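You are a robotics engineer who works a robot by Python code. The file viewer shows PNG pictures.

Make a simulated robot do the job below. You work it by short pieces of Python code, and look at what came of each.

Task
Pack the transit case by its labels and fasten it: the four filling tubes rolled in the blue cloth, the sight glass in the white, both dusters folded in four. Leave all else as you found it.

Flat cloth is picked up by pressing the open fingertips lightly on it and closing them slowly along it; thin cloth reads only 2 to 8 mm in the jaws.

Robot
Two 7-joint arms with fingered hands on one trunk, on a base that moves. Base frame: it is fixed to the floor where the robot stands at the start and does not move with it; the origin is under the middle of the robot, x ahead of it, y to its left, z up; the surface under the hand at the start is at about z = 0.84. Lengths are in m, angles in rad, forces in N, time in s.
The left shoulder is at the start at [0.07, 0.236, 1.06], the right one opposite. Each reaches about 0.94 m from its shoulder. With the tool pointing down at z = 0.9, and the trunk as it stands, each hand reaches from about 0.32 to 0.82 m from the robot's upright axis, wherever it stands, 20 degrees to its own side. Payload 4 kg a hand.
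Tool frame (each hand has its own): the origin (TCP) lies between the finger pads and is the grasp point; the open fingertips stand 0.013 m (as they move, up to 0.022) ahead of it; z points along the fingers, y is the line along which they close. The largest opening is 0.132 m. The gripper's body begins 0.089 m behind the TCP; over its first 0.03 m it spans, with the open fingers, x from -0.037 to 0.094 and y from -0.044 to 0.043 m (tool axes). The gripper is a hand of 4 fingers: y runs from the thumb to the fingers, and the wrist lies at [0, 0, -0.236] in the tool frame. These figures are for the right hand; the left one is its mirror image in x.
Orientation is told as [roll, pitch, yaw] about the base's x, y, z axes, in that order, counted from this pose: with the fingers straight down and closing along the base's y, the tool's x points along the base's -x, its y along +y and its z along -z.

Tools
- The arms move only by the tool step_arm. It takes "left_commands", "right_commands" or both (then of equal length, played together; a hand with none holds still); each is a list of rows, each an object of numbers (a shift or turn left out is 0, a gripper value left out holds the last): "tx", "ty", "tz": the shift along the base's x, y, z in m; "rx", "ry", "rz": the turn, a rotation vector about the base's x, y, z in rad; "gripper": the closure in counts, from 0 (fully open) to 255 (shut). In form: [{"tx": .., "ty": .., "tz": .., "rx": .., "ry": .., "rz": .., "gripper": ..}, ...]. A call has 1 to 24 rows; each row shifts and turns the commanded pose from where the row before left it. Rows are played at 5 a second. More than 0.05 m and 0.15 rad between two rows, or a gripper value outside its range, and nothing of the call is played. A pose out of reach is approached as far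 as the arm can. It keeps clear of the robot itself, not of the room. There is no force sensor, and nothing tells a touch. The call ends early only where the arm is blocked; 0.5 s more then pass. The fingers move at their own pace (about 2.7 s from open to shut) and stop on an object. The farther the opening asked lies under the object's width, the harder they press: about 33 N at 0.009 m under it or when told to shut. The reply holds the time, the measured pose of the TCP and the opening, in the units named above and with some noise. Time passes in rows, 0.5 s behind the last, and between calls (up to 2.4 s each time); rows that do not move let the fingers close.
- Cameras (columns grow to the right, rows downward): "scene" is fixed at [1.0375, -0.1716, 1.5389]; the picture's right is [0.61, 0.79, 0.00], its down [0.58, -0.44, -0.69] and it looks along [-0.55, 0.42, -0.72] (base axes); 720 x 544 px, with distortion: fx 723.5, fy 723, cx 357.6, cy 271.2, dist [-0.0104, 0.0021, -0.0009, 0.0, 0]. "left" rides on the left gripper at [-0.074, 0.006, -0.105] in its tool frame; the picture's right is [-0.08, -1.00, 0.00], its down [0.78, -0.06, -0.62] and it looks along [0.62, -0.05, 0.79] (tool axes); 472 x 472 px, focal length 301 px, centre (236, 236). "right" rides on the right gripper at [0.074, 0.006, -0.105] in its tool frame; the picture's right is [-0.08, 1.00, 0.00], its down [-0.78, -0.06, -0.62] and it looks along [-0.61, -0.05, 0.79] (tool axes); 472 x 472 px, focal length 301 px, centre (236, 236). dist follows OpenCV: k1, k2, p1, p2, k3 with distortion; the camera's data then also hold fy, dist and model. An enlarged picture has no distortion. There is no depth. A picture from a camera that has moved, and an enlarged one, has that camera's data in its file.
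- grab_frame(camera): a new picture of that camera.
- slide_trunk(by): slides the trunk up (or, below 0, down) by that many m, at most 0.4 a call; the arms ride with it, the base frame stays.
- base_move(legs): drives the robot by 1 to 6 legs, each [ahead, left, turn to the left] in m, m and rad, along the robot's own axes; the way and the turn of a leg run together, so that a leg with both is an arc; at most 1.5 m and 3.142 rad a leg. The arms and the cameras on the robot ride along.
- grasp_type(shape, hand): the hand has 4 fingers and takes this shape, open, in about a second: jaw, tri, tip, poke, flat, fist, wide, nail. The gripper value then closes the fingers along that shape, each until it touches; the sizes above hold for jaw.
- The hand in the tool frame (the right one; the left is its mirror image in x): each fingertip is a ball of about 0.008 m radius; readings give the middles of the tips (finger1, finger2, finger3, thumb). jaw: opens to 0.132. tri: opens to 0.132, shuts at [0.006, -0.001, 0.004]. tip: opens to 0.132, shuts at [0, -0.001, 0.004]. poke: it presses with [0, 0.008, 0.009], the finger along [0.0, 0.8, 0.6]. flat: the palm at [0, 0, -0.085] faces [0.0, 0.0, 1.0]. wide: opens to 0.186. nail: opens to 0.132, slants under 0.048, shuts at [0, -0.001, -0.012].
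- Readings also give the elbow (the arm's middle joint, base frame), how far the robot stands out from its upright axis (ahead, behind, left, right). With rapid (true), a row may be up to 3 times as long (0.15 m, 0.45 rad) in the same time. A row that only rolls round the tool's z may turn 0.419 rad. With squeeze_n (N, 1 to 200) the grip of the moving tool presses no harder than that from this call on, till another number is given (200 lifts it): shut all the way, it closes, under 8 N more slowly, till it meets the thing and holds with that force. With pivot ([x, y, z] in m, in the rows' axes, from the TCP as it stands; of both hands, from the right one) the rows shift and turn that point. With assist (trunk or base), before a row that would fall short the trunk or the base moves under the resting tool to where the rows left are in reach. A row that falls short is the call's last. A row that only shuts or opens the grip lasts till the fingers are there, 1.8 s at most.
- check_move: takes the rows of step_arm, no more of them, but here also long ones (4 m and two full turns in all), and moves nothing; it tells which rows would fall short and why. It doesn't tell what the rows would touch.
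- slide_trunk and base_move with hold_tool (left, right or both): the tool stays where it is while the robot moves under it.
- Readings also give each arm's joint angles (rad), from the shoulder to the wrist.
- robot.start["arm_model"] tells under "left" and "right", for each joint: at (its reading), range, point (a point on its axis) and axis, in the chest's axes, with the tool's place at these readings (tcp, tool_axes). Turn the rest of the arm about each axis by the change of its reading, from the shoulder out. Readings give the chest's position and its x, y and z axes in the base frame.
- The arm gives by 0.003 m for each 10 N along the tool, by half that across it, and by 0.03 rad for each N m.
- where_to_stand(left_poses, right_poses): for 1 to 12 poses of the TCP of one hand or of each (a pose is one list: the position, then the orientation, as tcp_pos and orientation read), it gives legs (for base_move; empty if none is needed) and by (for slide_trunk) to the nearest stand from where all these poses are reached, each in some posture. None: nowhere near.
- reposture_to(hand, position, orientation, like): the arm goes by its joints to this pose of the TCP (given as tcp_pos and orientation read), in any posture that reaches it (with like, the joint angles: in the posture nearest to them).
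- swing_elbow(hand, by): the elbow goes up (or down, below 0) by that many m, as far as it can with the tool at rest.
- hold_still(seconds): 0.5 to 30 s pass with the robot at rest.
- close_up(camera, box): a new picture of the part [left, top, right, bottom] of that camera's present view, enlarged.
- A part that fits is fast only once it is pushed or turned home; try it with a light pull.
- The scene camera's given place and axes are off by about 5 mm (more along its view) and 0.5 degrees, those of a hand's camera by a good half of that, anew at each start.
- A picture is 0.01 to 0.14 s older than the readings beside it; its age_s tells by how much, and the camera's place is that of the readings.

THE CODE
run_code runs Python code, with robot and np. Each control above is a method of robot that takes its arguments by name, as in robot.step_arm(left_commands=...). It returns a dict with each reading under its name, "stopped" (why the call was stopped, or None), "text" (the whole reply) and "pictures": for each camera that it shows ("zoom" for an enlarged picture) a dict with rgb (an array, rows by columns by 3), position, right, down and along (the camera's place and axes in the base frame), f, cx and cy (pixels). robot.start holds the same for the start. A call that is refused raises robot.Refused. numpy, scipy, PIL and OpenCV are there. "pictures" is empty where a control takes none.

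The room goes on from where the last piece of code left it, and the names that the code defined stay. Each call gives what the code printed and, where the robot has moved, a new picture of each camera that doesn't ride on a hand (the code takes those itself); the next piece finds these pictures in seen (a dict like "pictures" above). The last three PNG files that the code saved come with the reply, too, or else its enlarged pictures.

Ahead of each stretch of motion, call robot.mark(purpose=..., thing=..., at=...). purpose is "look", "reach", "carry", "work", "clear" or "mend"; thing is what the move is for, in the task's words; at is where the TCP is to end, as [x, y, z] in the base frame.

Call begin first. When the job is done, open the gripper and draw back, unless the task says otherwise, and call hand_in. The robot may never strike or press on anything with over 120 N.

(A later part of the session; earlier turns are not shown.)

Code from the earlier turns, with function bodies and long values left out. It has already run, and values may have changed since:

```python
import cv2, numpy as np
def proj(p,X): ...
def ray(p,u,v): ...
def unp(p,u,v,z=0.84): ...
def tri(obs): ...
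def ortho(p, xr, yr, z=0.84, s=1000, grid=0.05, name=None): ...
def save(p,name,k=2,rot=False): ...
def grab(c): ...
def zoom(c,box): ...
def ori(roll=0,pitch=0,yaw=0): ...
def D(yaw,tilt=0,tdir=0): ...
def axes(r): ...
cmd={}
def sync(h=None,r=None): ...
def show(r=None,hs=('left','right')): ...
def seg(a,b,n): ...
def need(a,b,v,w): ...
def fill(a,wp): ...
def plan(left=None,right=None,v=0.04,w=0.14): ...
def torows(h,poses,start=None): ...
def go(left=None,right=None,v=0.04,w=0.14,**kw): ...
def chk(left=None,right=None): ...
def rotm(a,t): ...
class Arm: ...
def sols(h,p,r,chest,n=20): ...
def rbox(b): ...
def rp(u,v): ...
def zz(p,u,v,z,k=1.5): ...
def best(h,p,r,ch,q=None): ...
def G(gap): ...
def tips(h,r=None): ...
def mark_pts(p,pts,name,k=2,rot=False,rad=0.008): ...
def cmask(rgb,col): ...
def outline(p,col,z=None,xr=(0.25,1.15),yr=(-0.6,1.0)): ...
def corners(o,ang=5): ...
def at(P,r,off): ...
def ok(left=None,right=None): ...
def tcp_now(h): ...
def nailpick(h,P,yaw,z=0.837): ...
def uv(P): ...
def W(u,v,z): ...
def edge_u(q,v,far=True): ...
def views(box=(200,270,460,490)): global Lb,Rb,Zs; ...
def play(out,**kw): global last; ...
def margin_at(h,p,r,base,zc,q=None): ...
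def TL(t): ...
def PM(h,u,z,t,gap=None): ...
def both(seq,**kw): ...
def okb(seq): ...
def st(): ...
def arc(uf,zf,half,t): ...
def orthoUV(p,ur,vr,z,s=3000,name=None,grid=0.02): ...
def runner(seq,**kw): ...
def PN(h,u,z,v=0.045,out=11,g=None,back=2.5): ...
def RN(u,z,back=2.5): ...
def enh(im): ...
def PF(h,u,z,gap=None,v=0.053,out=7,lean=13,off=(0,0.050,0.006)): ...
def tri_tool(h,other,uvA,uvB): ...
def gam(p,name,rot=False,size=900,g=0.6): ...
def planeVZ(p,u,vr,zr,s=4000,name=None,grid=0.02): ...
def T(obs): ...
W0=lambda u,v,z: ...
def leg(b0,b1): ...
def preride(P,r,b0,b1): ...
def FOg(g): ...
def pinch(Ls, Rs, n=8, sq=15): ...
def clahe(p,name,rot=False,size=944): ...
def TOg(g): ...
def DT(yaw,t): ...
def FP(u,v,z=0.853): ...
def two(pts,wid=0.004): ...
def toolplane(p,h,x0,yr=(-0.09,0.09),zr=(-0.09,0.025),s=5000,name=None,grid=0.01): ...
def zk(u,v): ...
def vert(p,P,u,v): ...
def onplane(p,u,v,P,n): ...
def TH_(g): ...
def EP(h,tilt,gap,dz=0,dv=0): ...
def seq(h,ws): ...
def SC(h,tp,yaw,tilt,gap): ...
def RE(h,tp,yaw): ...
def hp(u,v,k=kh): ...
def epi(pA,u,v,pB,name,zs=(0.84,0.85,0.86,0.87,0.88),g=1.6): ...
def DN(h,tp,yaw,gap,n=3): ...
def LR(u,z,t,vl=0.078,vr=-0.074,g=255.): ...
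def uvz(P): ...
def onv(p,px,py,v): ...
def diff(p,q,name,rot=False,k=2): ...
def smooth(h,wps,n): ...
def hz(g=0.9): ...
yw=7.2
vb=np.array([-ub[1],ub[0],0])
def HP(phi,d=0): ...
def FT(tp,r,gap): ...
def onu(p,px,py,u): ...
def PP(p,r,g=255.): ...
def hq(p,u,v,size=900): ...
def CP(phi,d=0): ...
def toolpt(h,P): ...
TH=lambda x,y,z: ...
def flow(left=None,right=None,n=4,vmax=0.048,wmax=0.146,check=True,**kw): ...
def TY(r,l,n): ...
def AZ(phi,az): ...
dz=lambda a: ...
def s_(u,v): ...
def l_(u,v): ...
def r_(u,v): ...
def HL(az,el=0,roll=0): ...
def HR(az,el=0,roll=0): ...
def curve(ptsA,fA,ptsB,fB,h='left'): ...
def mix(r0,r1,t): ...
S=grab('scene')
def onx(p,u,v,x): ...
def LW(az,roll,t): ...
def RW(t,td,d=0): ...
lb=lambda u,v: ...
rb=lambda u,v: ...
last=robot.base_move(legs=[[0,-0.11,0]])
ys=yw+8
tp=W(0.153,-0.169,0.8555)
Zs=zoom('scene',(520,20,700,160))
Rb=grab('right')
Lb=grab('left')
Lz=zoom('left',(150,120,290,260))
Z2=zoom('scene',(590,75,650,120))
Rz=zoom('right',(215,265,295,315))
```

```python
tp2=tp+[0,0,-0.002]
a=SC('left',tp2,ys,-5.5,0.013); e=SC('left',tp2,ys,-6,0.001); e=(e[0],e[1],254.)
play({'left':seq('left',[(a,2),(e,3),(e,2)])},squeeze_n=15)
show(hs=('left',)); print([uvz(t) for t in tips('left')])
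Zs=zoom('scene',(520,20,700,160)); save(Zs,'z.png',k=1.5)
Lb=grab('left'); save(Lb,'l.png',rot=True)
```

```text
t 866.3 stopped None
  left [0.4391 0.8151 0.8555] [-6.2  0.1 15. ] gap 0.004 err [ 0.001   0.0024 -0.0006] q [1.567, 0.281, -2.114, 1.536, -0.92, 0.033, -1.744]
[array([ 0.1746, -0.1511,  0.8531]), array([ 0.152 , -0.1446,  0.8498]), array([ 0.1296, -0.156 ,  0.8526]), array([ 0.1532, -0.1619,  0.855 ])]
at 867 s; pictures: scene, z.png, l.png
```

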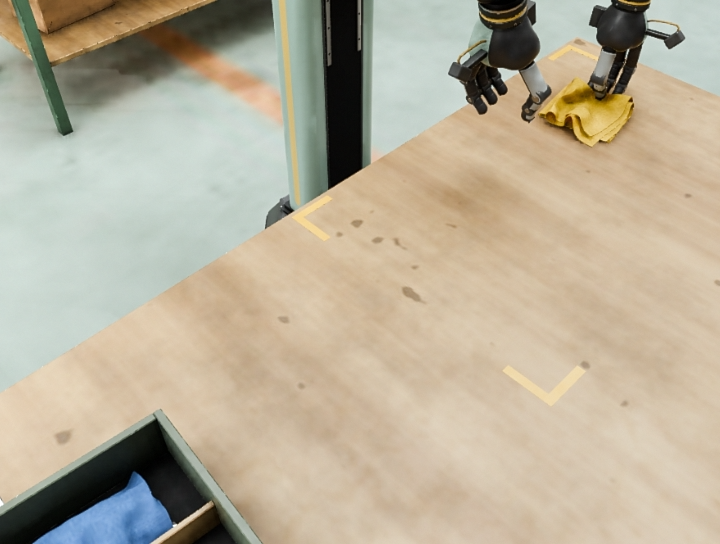

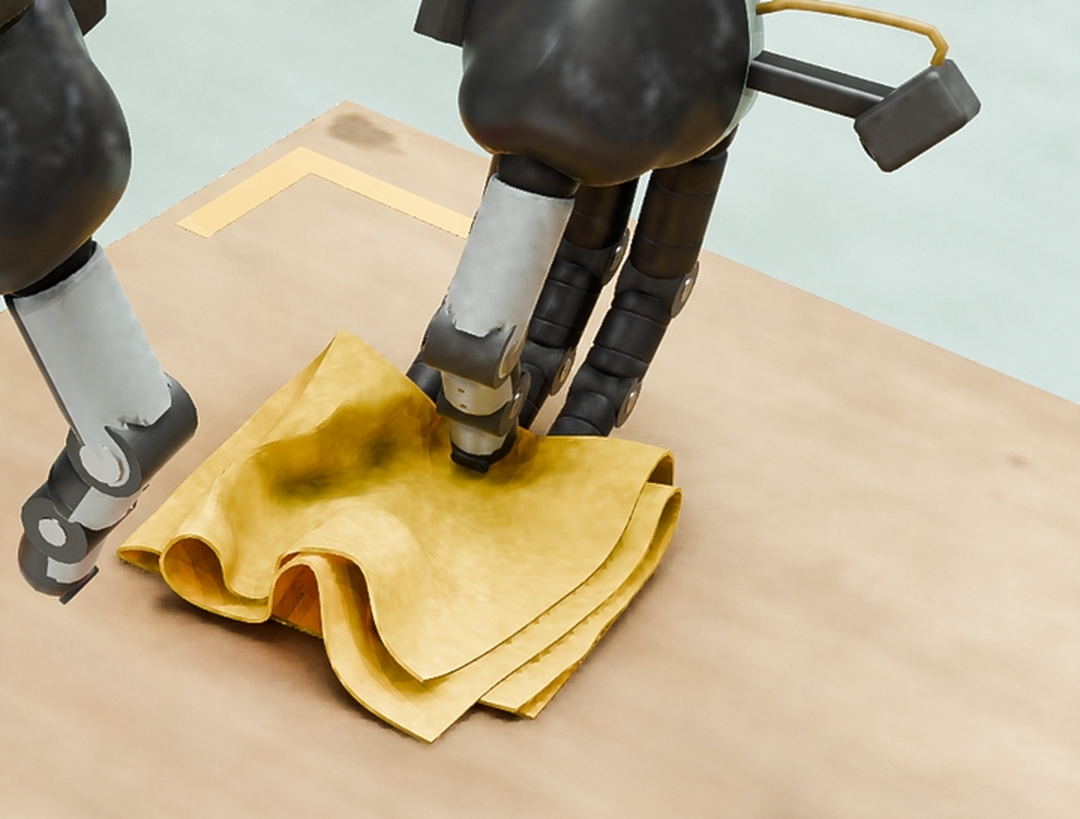

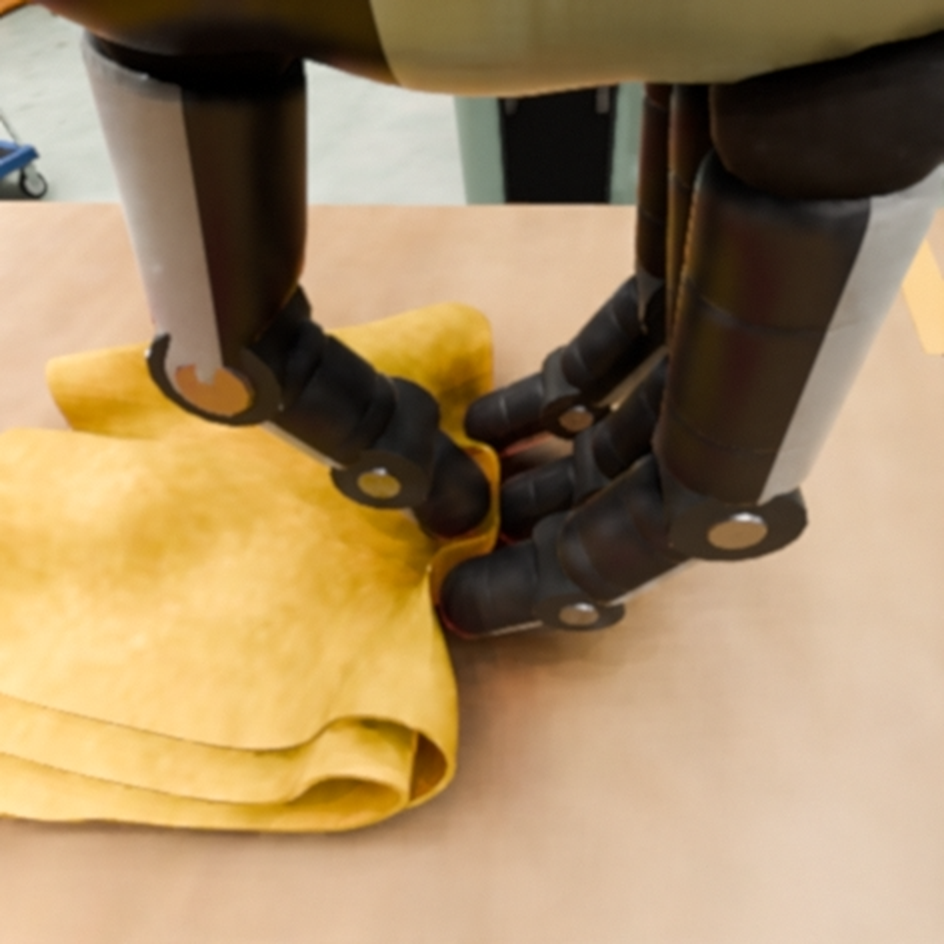

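```python
Lz=zoom('left',(150,120,290,260)); gam(Lz,'l0.png',rot=True,size=700,g=0.6)
robot.mark(purpose='carry',thing='yellow duster',at=[float(x) for x in W(0.153,-0.175,0.91)])
pc=cmd['left'][0].copy(); rc=cmd['left'][1]
flow([(pc+[0,0,0.05]-0.015*vb,rc,254.)],None,n=6)
show(hs=('left',))
Zs=zoom('scene',(520,0,700,160)); save(Zs,'z.png',k=1.5)
Lb=grab('left'); save(Lb,'l.png',rot=True)
```

```text
t 868.1 stopped None
  left [0.4362 0.7992 0.9072] [-6.2  0.  15. ] gap 0.0014 err [-0.0038  0.0014  0.0011] q [1.651, 0.284, -2.054, 1.614, -0.998, 0.068, -1.676]
at 868 s; pictures: scene, l0.png, z.png, l.png
```

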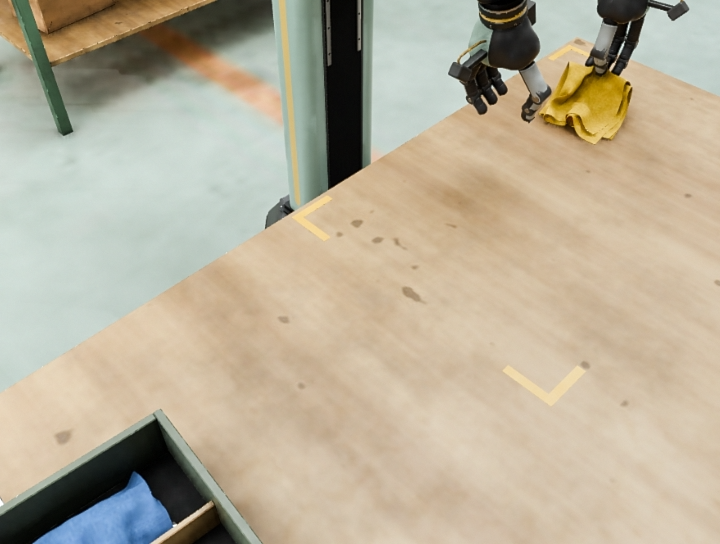

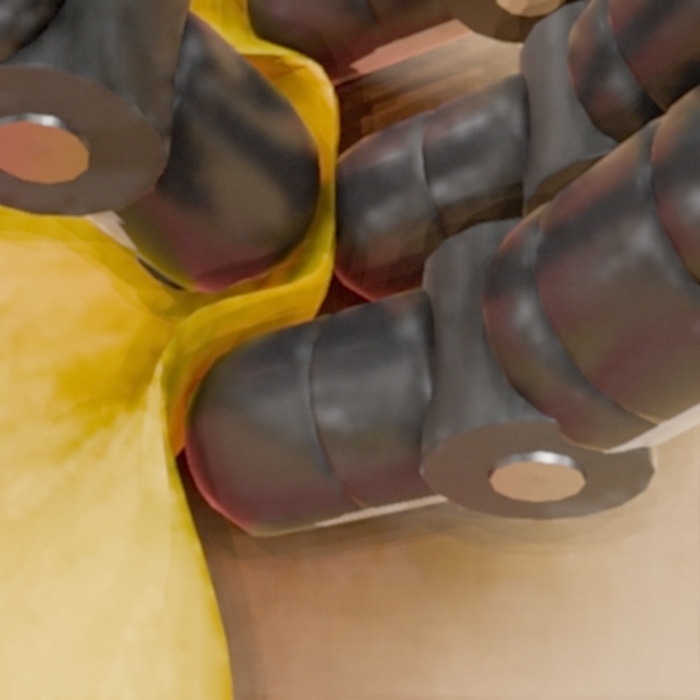

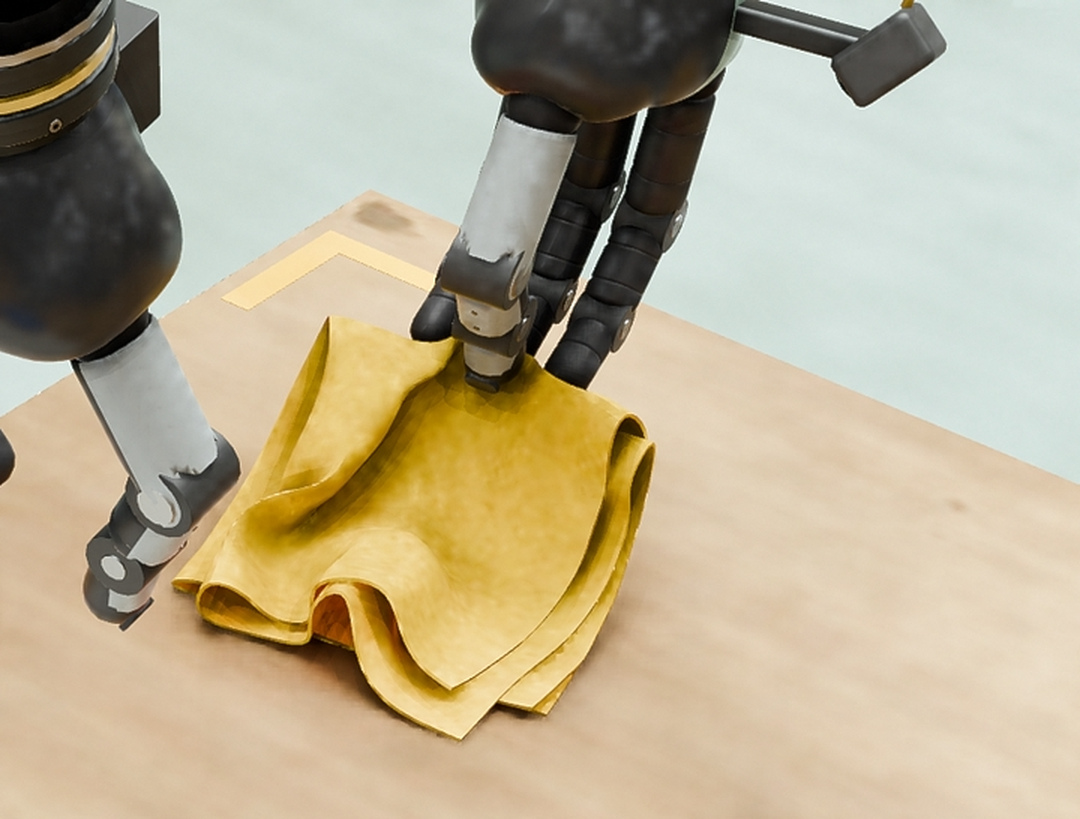

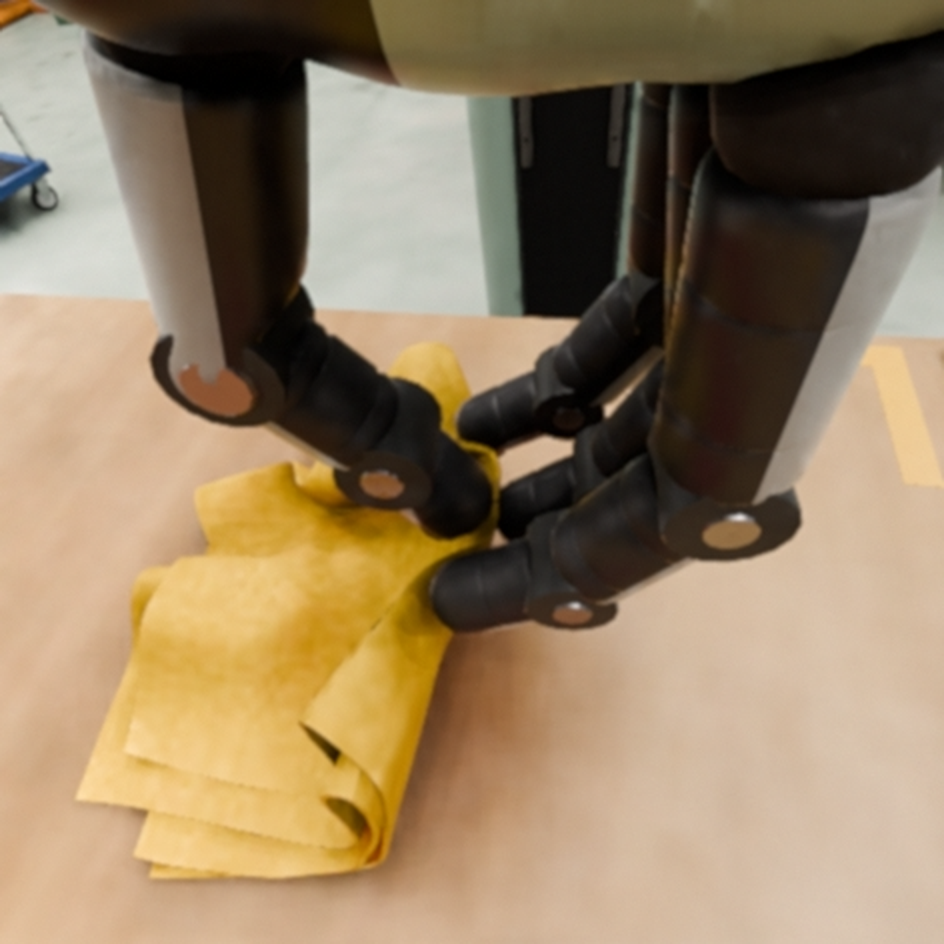

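```python
wl=[(pc+[0,0,0.10]-0.04*vb,rc,254.),(pc+[0,0,0.17]-0.045*vb,rc,254.)]
flow(wl,None,n=10)
show(hs=('left',))
Zs=zoom('scene',(540,0,700,120)); save(Zs,'z.png',k=1.5)
Rb=grab('right'); save(Rb,'r.png',rot=True); Lb=grab('left'); save(Lb,'l.png',rot=True)
```

```text
t 870.5 stopped None
  left [0.4426 0.7699 1.0267] [-6.2  0.1 15. ] gap 0.0016 err [-0.0012  0.0019  0.0006] q [1.834, 0.26, -1.915, 1.663, -1.162, 0.23, -1.588]
at 872 s; pictures: scene, z.png, r.png, l.png
```

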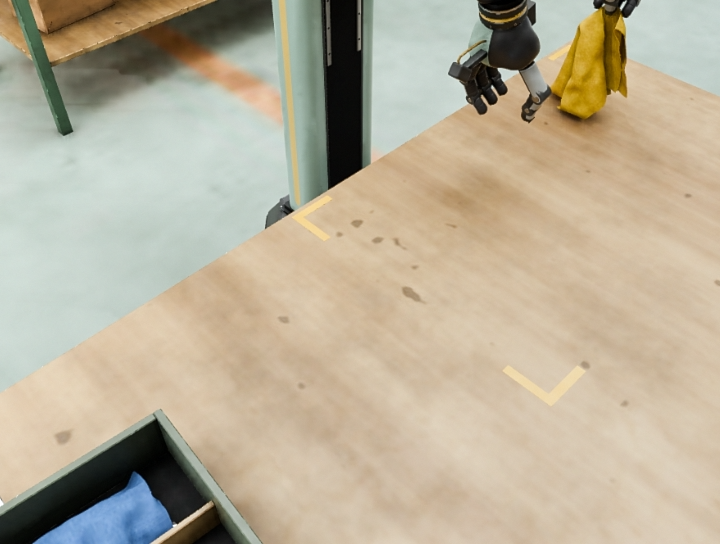

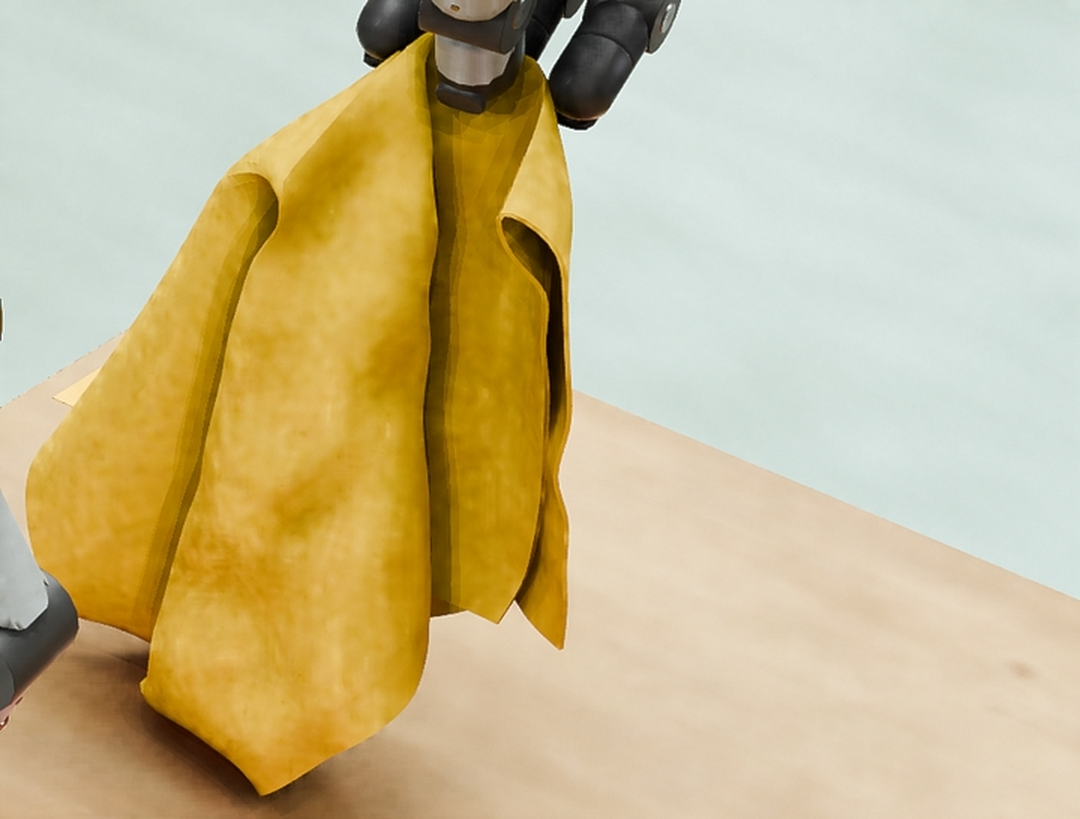

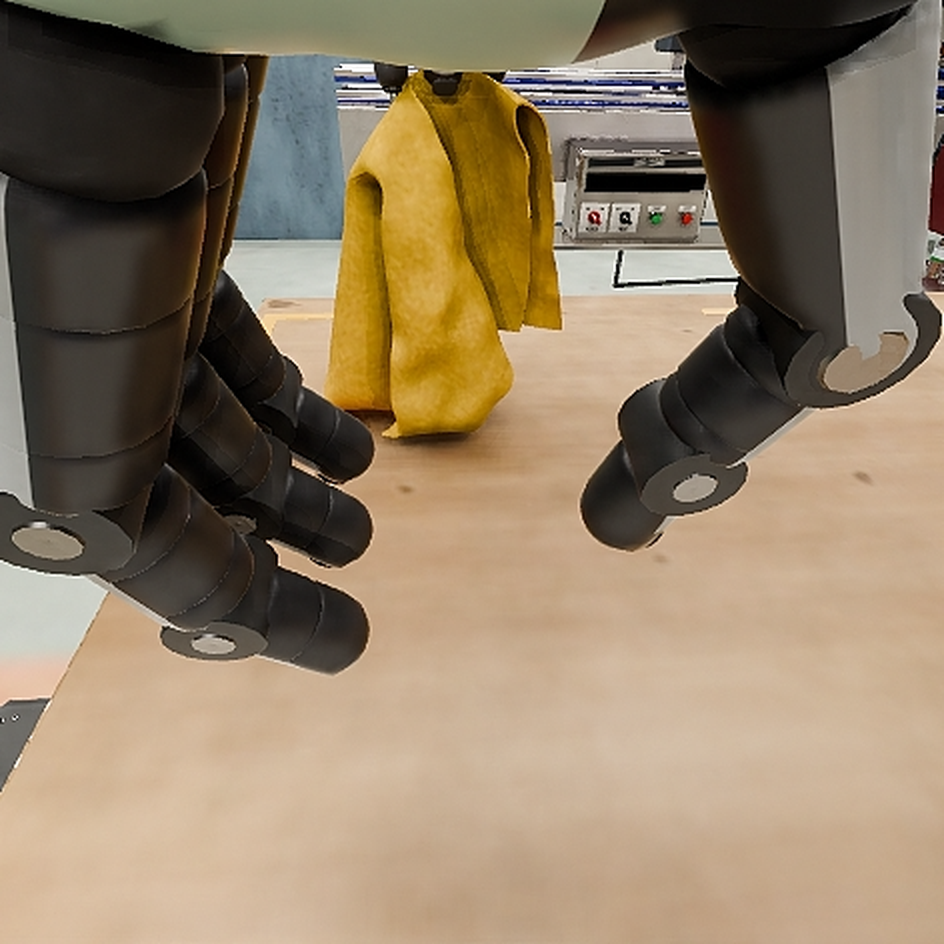

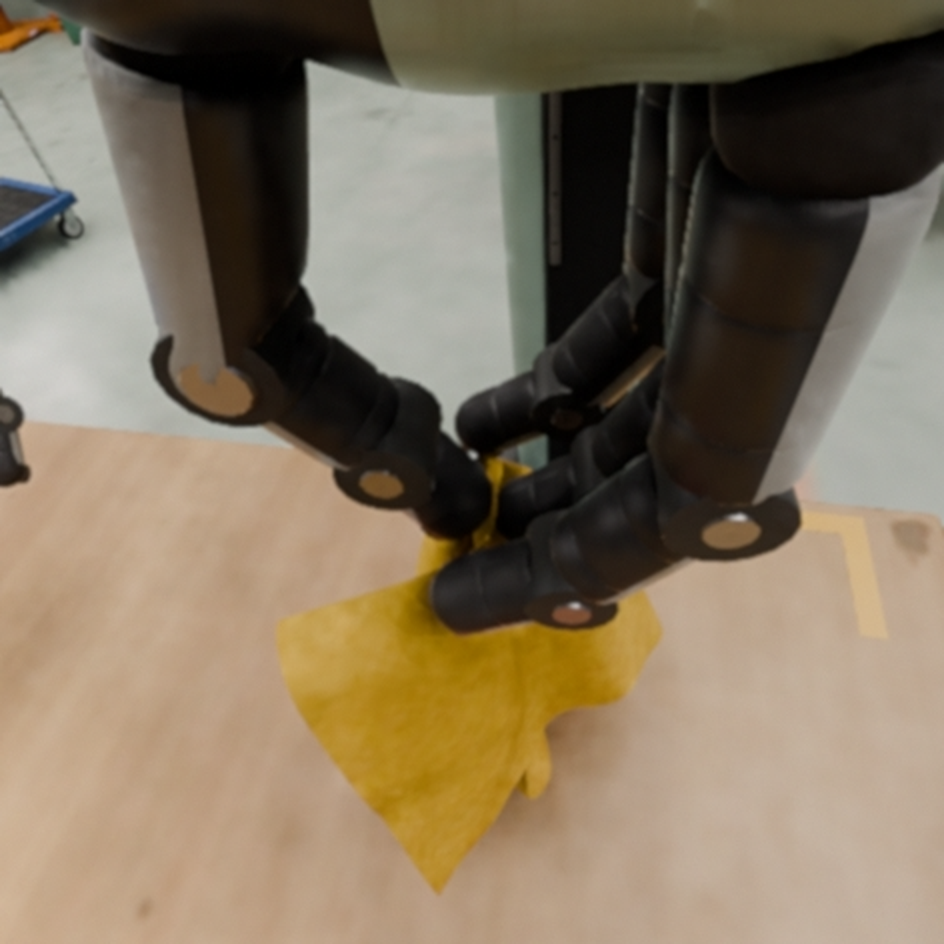

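```python
bn=last['robot x, y, heading']; print(bn,cmd['right'][0])
gL=np.array([0.49,0.62,1.20]); rl=D(-30,10,-60)
for P in [gL,gL-[0,0,0.22],gL-[0,0,0.13]]: print(proj(S,P).round(0))
rr=HR(85,0); pr=np.array([0.475,0.42,1.03])
wl=[(np.array([0.45,0.76,1.11]),mix(rc,rl,0.25),254.),PP(gL,rl,254.)]
wr=[(np.array([0.47,0.46,1.0]),mix(cmd['right'][1],rr,0.45),G(0.04)),(pr,rr,G(0.04))]
print(ok(wl,wr),margin_at('left',gL,rl,bn,1.33,np.array(last['left_joint angles'])),margin_at('right',pr,rr,bn,1.33,np.array(last['right_joint angles'])))
robot.mark(purpose='mend',thing='yellow duster',at=[float(x) for x in gL])
flow(wl,wr,n=14)
show()
Zs=zoom('scene',(440,0,680,200)); save(Zs,'z.png',k=1.5)
Rb=grab('right'); gam(Rb,'r.png',rot=True,size=944,g=1.0); Lb=grab('left'); save(Lb,'l.png',rot=True)
```

```text
[-0.0774, 0.6943, 0.127] [0.4697 0.5325 0.9576]
[602. -82.]
[565.  77.]
[578.  18.]
True (array([ 2.2256, -0.1858, -2.0472,  1.2102, -1.0033,  0.7627, -2.249 ]), np.float64(0.21560644541532198)) (array([ 0.7269,  1.2408, -1.3693,  1.2884,  0.2966,  1.349 , -0.3606]), np.float64(0.658118178983848))
t 876.2 stopped None
  left [0.4873 0.622  1.2026] [ -4.9  -8.7 -29.5] gap 0.0015 err [-0.0024  0.0014 -0.0013] q [2.161, -0.141, -1.901, 1.218, -1.176, 0.646, -2.33]
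  right [0.475  0.4236 1.0331] [-71.4 -89.8 156.7] gap 0.0394 err [0.     0.0036 0.0031] q [0.721, 1.258, -1.351, 1.326, 0.243, 1.333, -0.412]
at 877 s; pictures: scene, z.png, r.png, l.png
```

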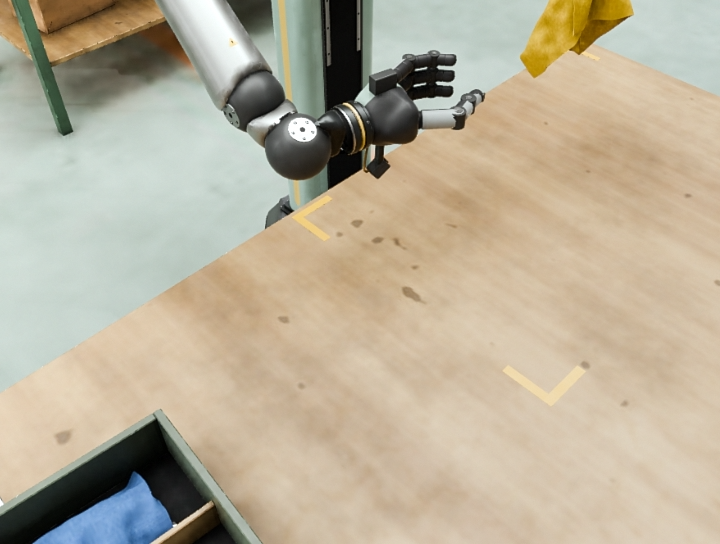

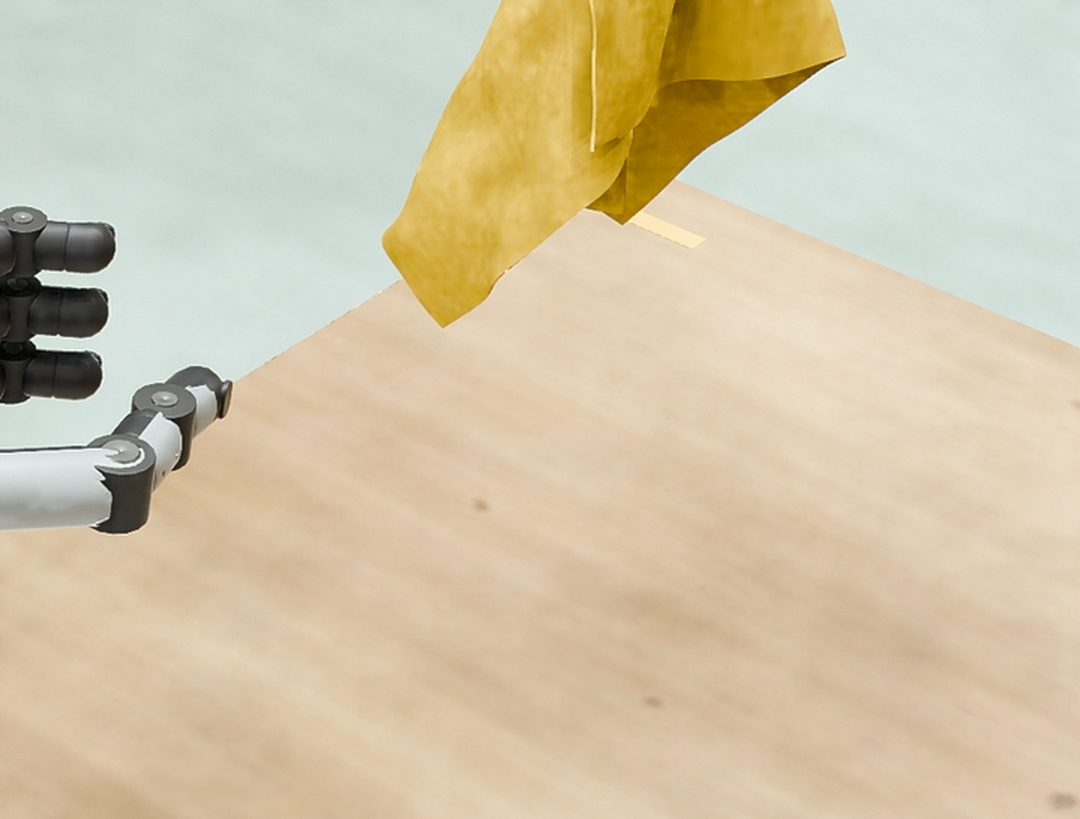

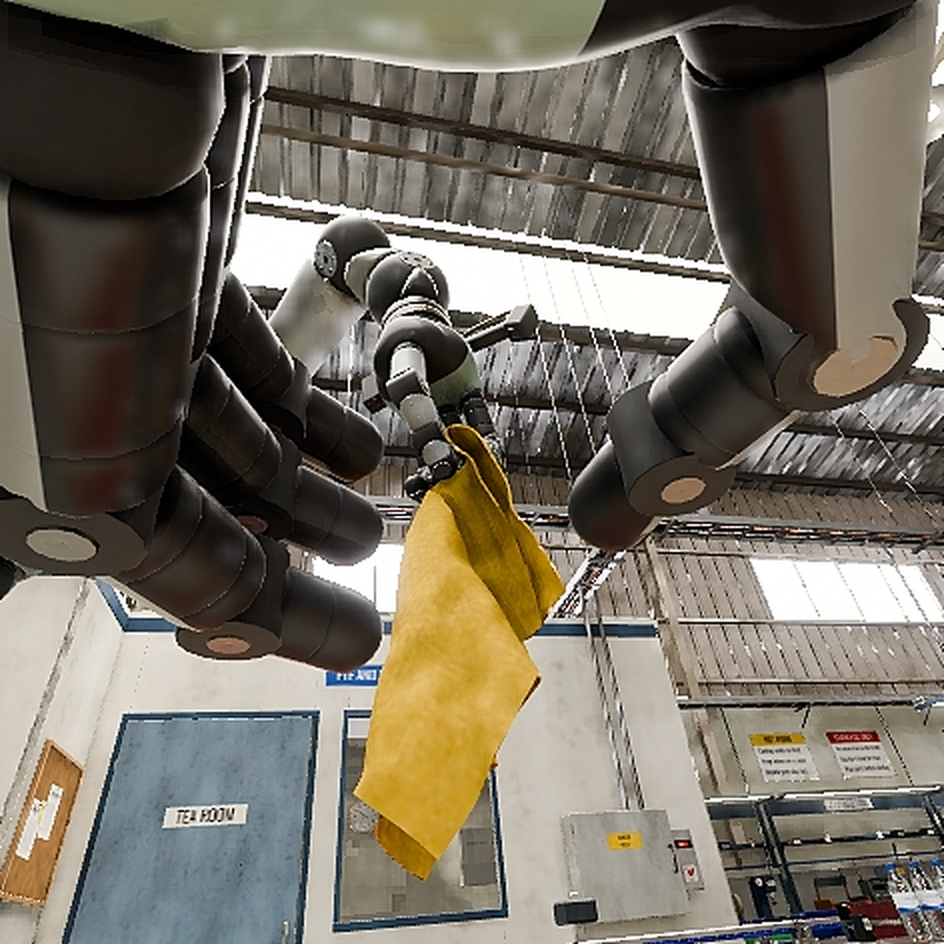

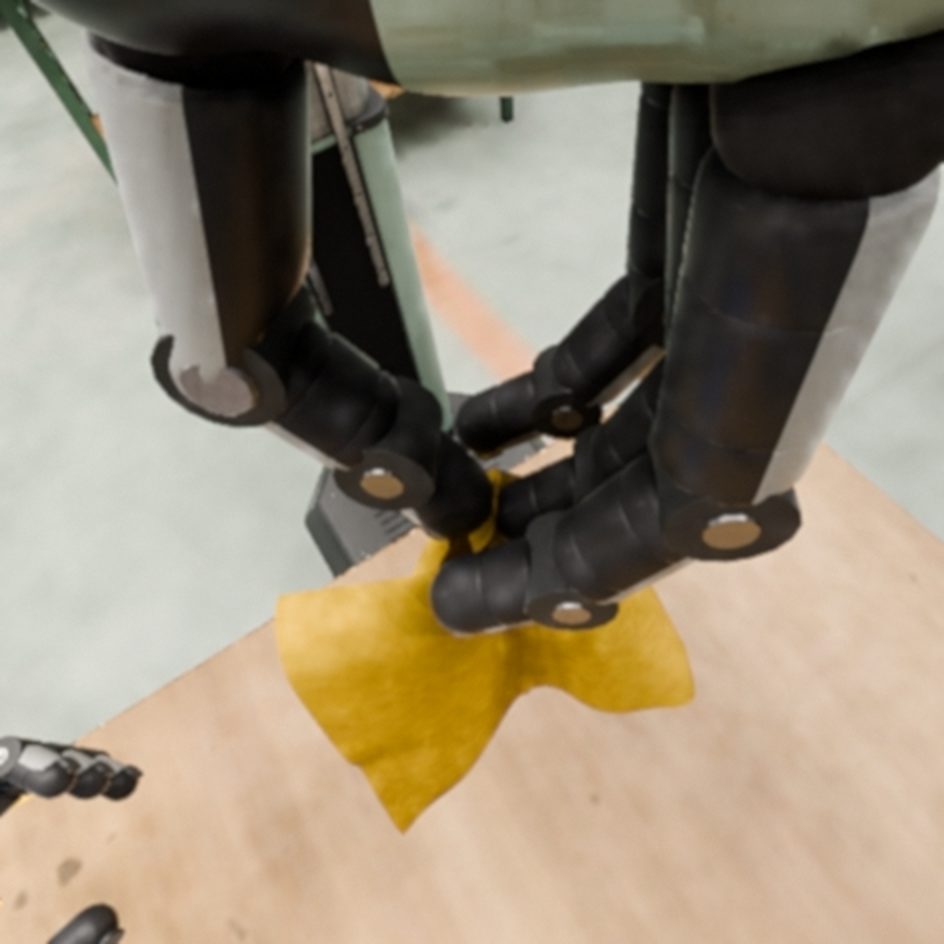

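```python
Zs=zoom('scene',(510,0,650,100)); save(Zs,'z.png',k=1.5)
Rz=zoom('right',(120,20,370,270)); gam(Rz,'r.png',rot=True,size=944,g=1.3)
Lz=zoom('left',(115,30,345,260)); gam(Lz,'l.png',rot=True,size=944,g=1.0)
```

```text
at 877 s; pictures: z.png, r.png, l.png
```

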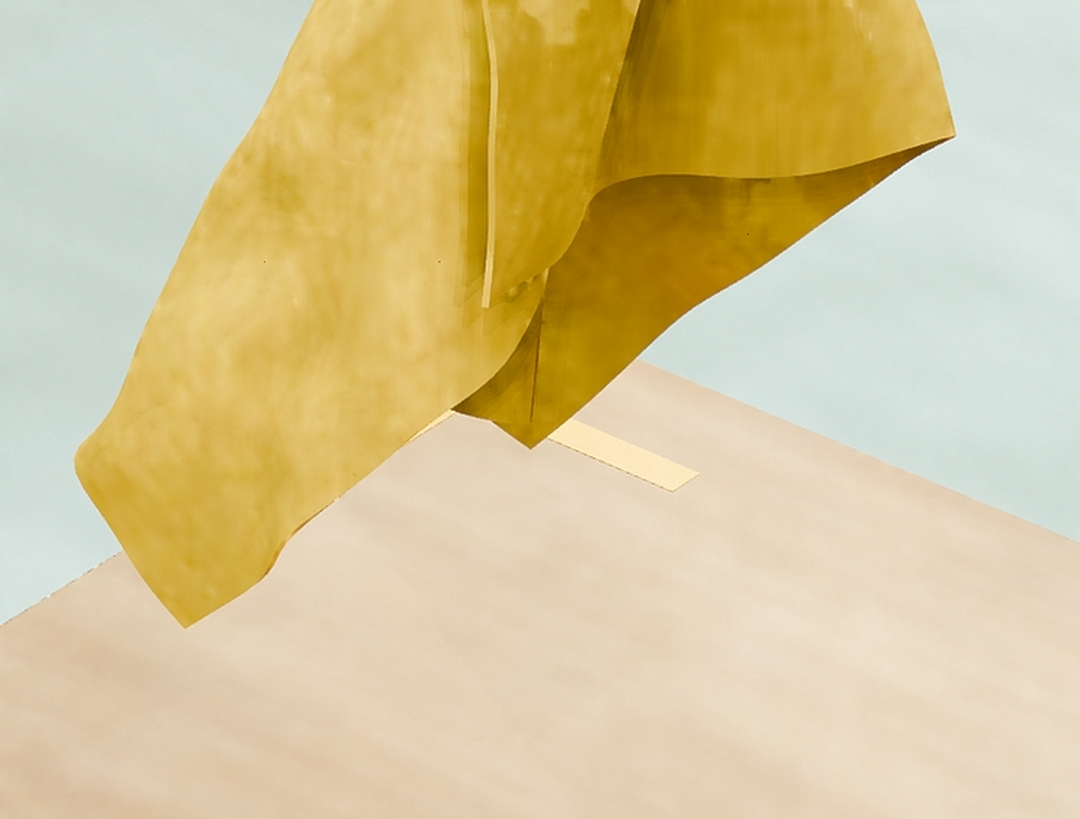

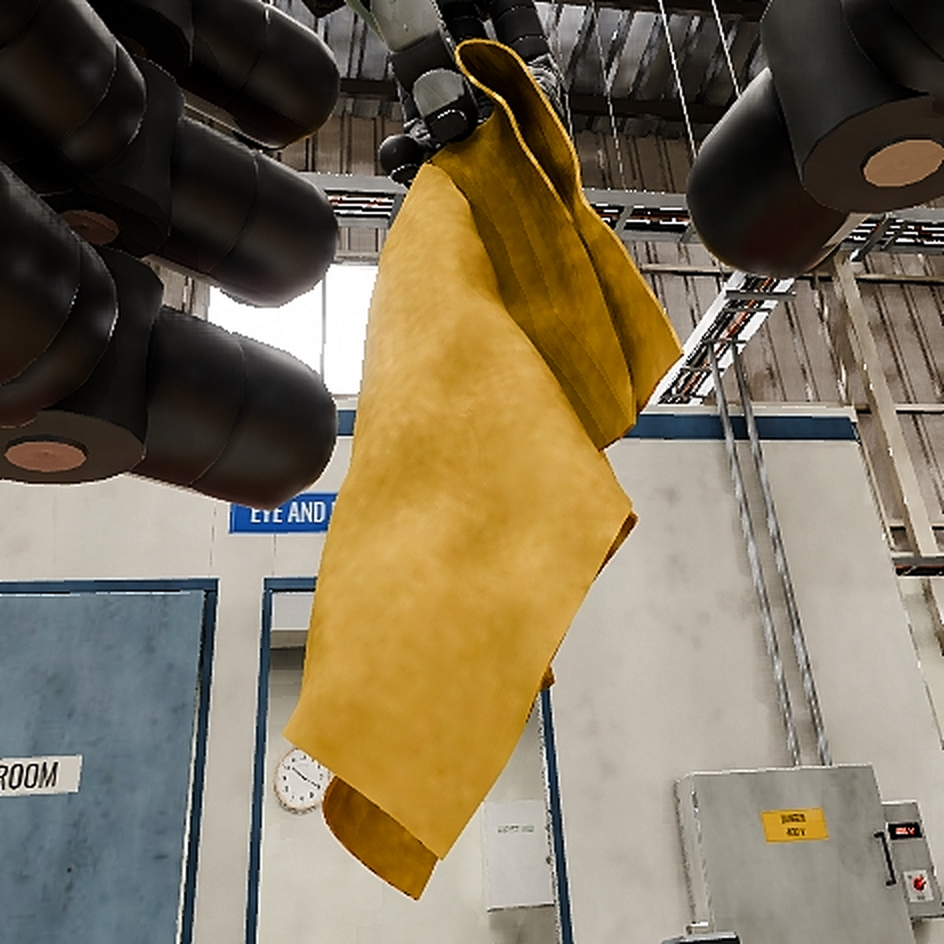

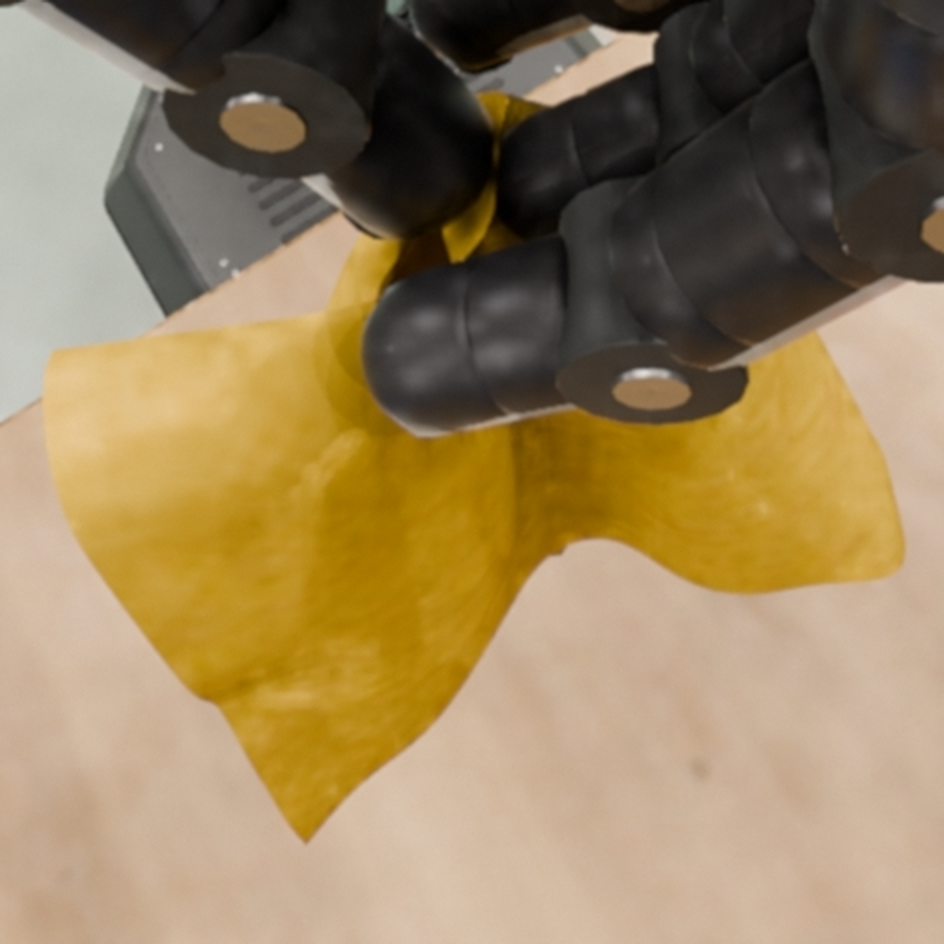

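```python
print('short1'); P1=T([s_(486,306),r_(682,352),l_(305,843)])
print('long1'); P3=T([s_(185,627),r_(442,860)])
print('long2'); P4=T([s_(530,448),r_(417,899)])
print('k'); T([s_(76,460),r_(285,737)]); T([s_(955,135),l_(903,565)]);T([s_(955,135),r_(636,517)])
print('short1 up edge'); _=curve([(660,305),(625,250),(590,205)],r_,[(486,306),(492,200),(494,80),(485,0)],s_,'right')
print('short1 side edge'); _=curve([(350,790),(420,735),(470,670),(520,580)],l_,[(486,306),(530,275),(570,245),(590,200),(640,177),(760,177)],s_,'right')
print('long1 edge A'); _=curve([(400,826),(350,787),(300,748)],r_,[(185,627),(130,555),(80,478),(76,460)],s_,'right')
print('long1 edge B'); _=curve([(470,820),(510,750),(545,680),(590,590)],r_,[(185,627),(265,575),(290,538),(350,490),(450,412),(500,368),(540,305),(548,270)],s_,'right')
```

```text
short1
[0.5305 0.5616 1.0805] [ 0.2117 -0.4194] [0.0013 0.0027 0.0025]
long1
[0.4709 0.577  0.9843] [ 0.1545 -0.3967] [0.001 0.001]
long2
[0.4683 0.6751 0.9854] [ 0.1642 -0.2991] [0.0011 0.0011]
k
[0.4408 0.5741 1.0064] [ 0.1243 -0.3958] [0.0003 0.0003]
[0.5361 0.6764 1.0768] [ 0.2316 -0.3062] [0.0004 0.0004]
[0.5401 0.6696 1.0799] [ 0.2348 -0.3135] [0.0006 0.0006]
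short1 up edge
(660, 305) [490. 233.] [0.5288 0.5584 1.0931] tool [-0.06   -0.0427  0.1387] 0.0
(625, 250) [493. 118.] [0.523  0.5603 1.1102] tool [-0.0771 -0.0368  0.1401] 0.0001
(590, 205) [486.   8.] [0.5159 0.5619 1.1253] tool [-0.0923 -0.0296  0.1411] 0.0
short1 side edge
(350, 790) [509. 290.] [0.5249 0.573  1.0768] tool [-0.0438 -0.0376  0.1529] 0.0001
(420, 735) [557. 254.] [0.5227 0.5874 1.0775] tool [-0.0445 -0.0342  0.1671] 0.0001
(470, 670) [587. 207.] [0.5177 0.5998 1.0801] tool [-0.0471 -0.0282  0.1791] 0.0
(520, 580) [570. 245.] [0.506  0.6149 1.0634] tool [-0.0305 -0.0152  0.1932] 0.0
long1 edge A
(400, 826) [159. 593.] [0.4637 0.5757 0.9895] tool [0.0433 0.024  0.1507] 0.0001
(350, 787) [119. 539.] [0.4539 0.5739 0.9966] tool [0.0362 0.0336 0.1481] 0.0
(300, 748) [ 83. 482.] [0.444  0.5729 1.0039] tool [0.0288 0.0434 0.1462] 0.0001
long1 edge B
(470, 820) [185. 627.] [0.4762 0.5698 0.9897] tool [0.0432 0.011  0.1458] 0.0009
(510, 750) [185. 627.] [0.4843 0.5584 0.9986] tool [0.0343 0.002  0.1351] 0.0001
(545, 680) [272. 565.] [0.4934 0.5673 1.0123] tool [ 0.0207 -0.0064  0.1448] 0.0
(590, 590) [306. 525.] [0.5037 0.5606 1.0275] tool [ 0.0055 -0.0172  0.1389] 0.0
at 877 s; pictures: none, as the robot has not moved
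```

```python
pp=np.array([0.520,0.578,1.096]); rr=HR(103,0,0); zr=axes(rr)[:,2]
wr=[PP(pp-0.06*zr+[0.004,0,0],rr,G(0.032)),PP(pp+[0.003,0,0],rr,G(0.03))]
robot.mark(purpose='mend',thing='yellow duster corner',at=[float(x) for x in pp])
flow(None,wr,n=9)
show(hs=('right',))
Zs=zoom('scene',(510,0,650,100)); save(Zs,'z.png',k=1.5)
Rz=zoom('right',(130,110,330,310)); gam(Rz,'r.png',rot=True,size=944,g=0.8)
Lz=zoom('left',(115,0,375,260)); gam(Lz,'l.png',rot=True,size=944,g=1.0)
```

```text
t 879.0 stopped None
  right [0.5246 0.5779 1.0975] [-62.5 -89.6 165.3] gap 0.0316 err [0.0007 0.0038 0.0015] q [1.215, 0.944, -1.669, 1.244, 0.047, 1.363, -0.401]
at 880 s; pictures: scene, z.png, r.png, l.png
```

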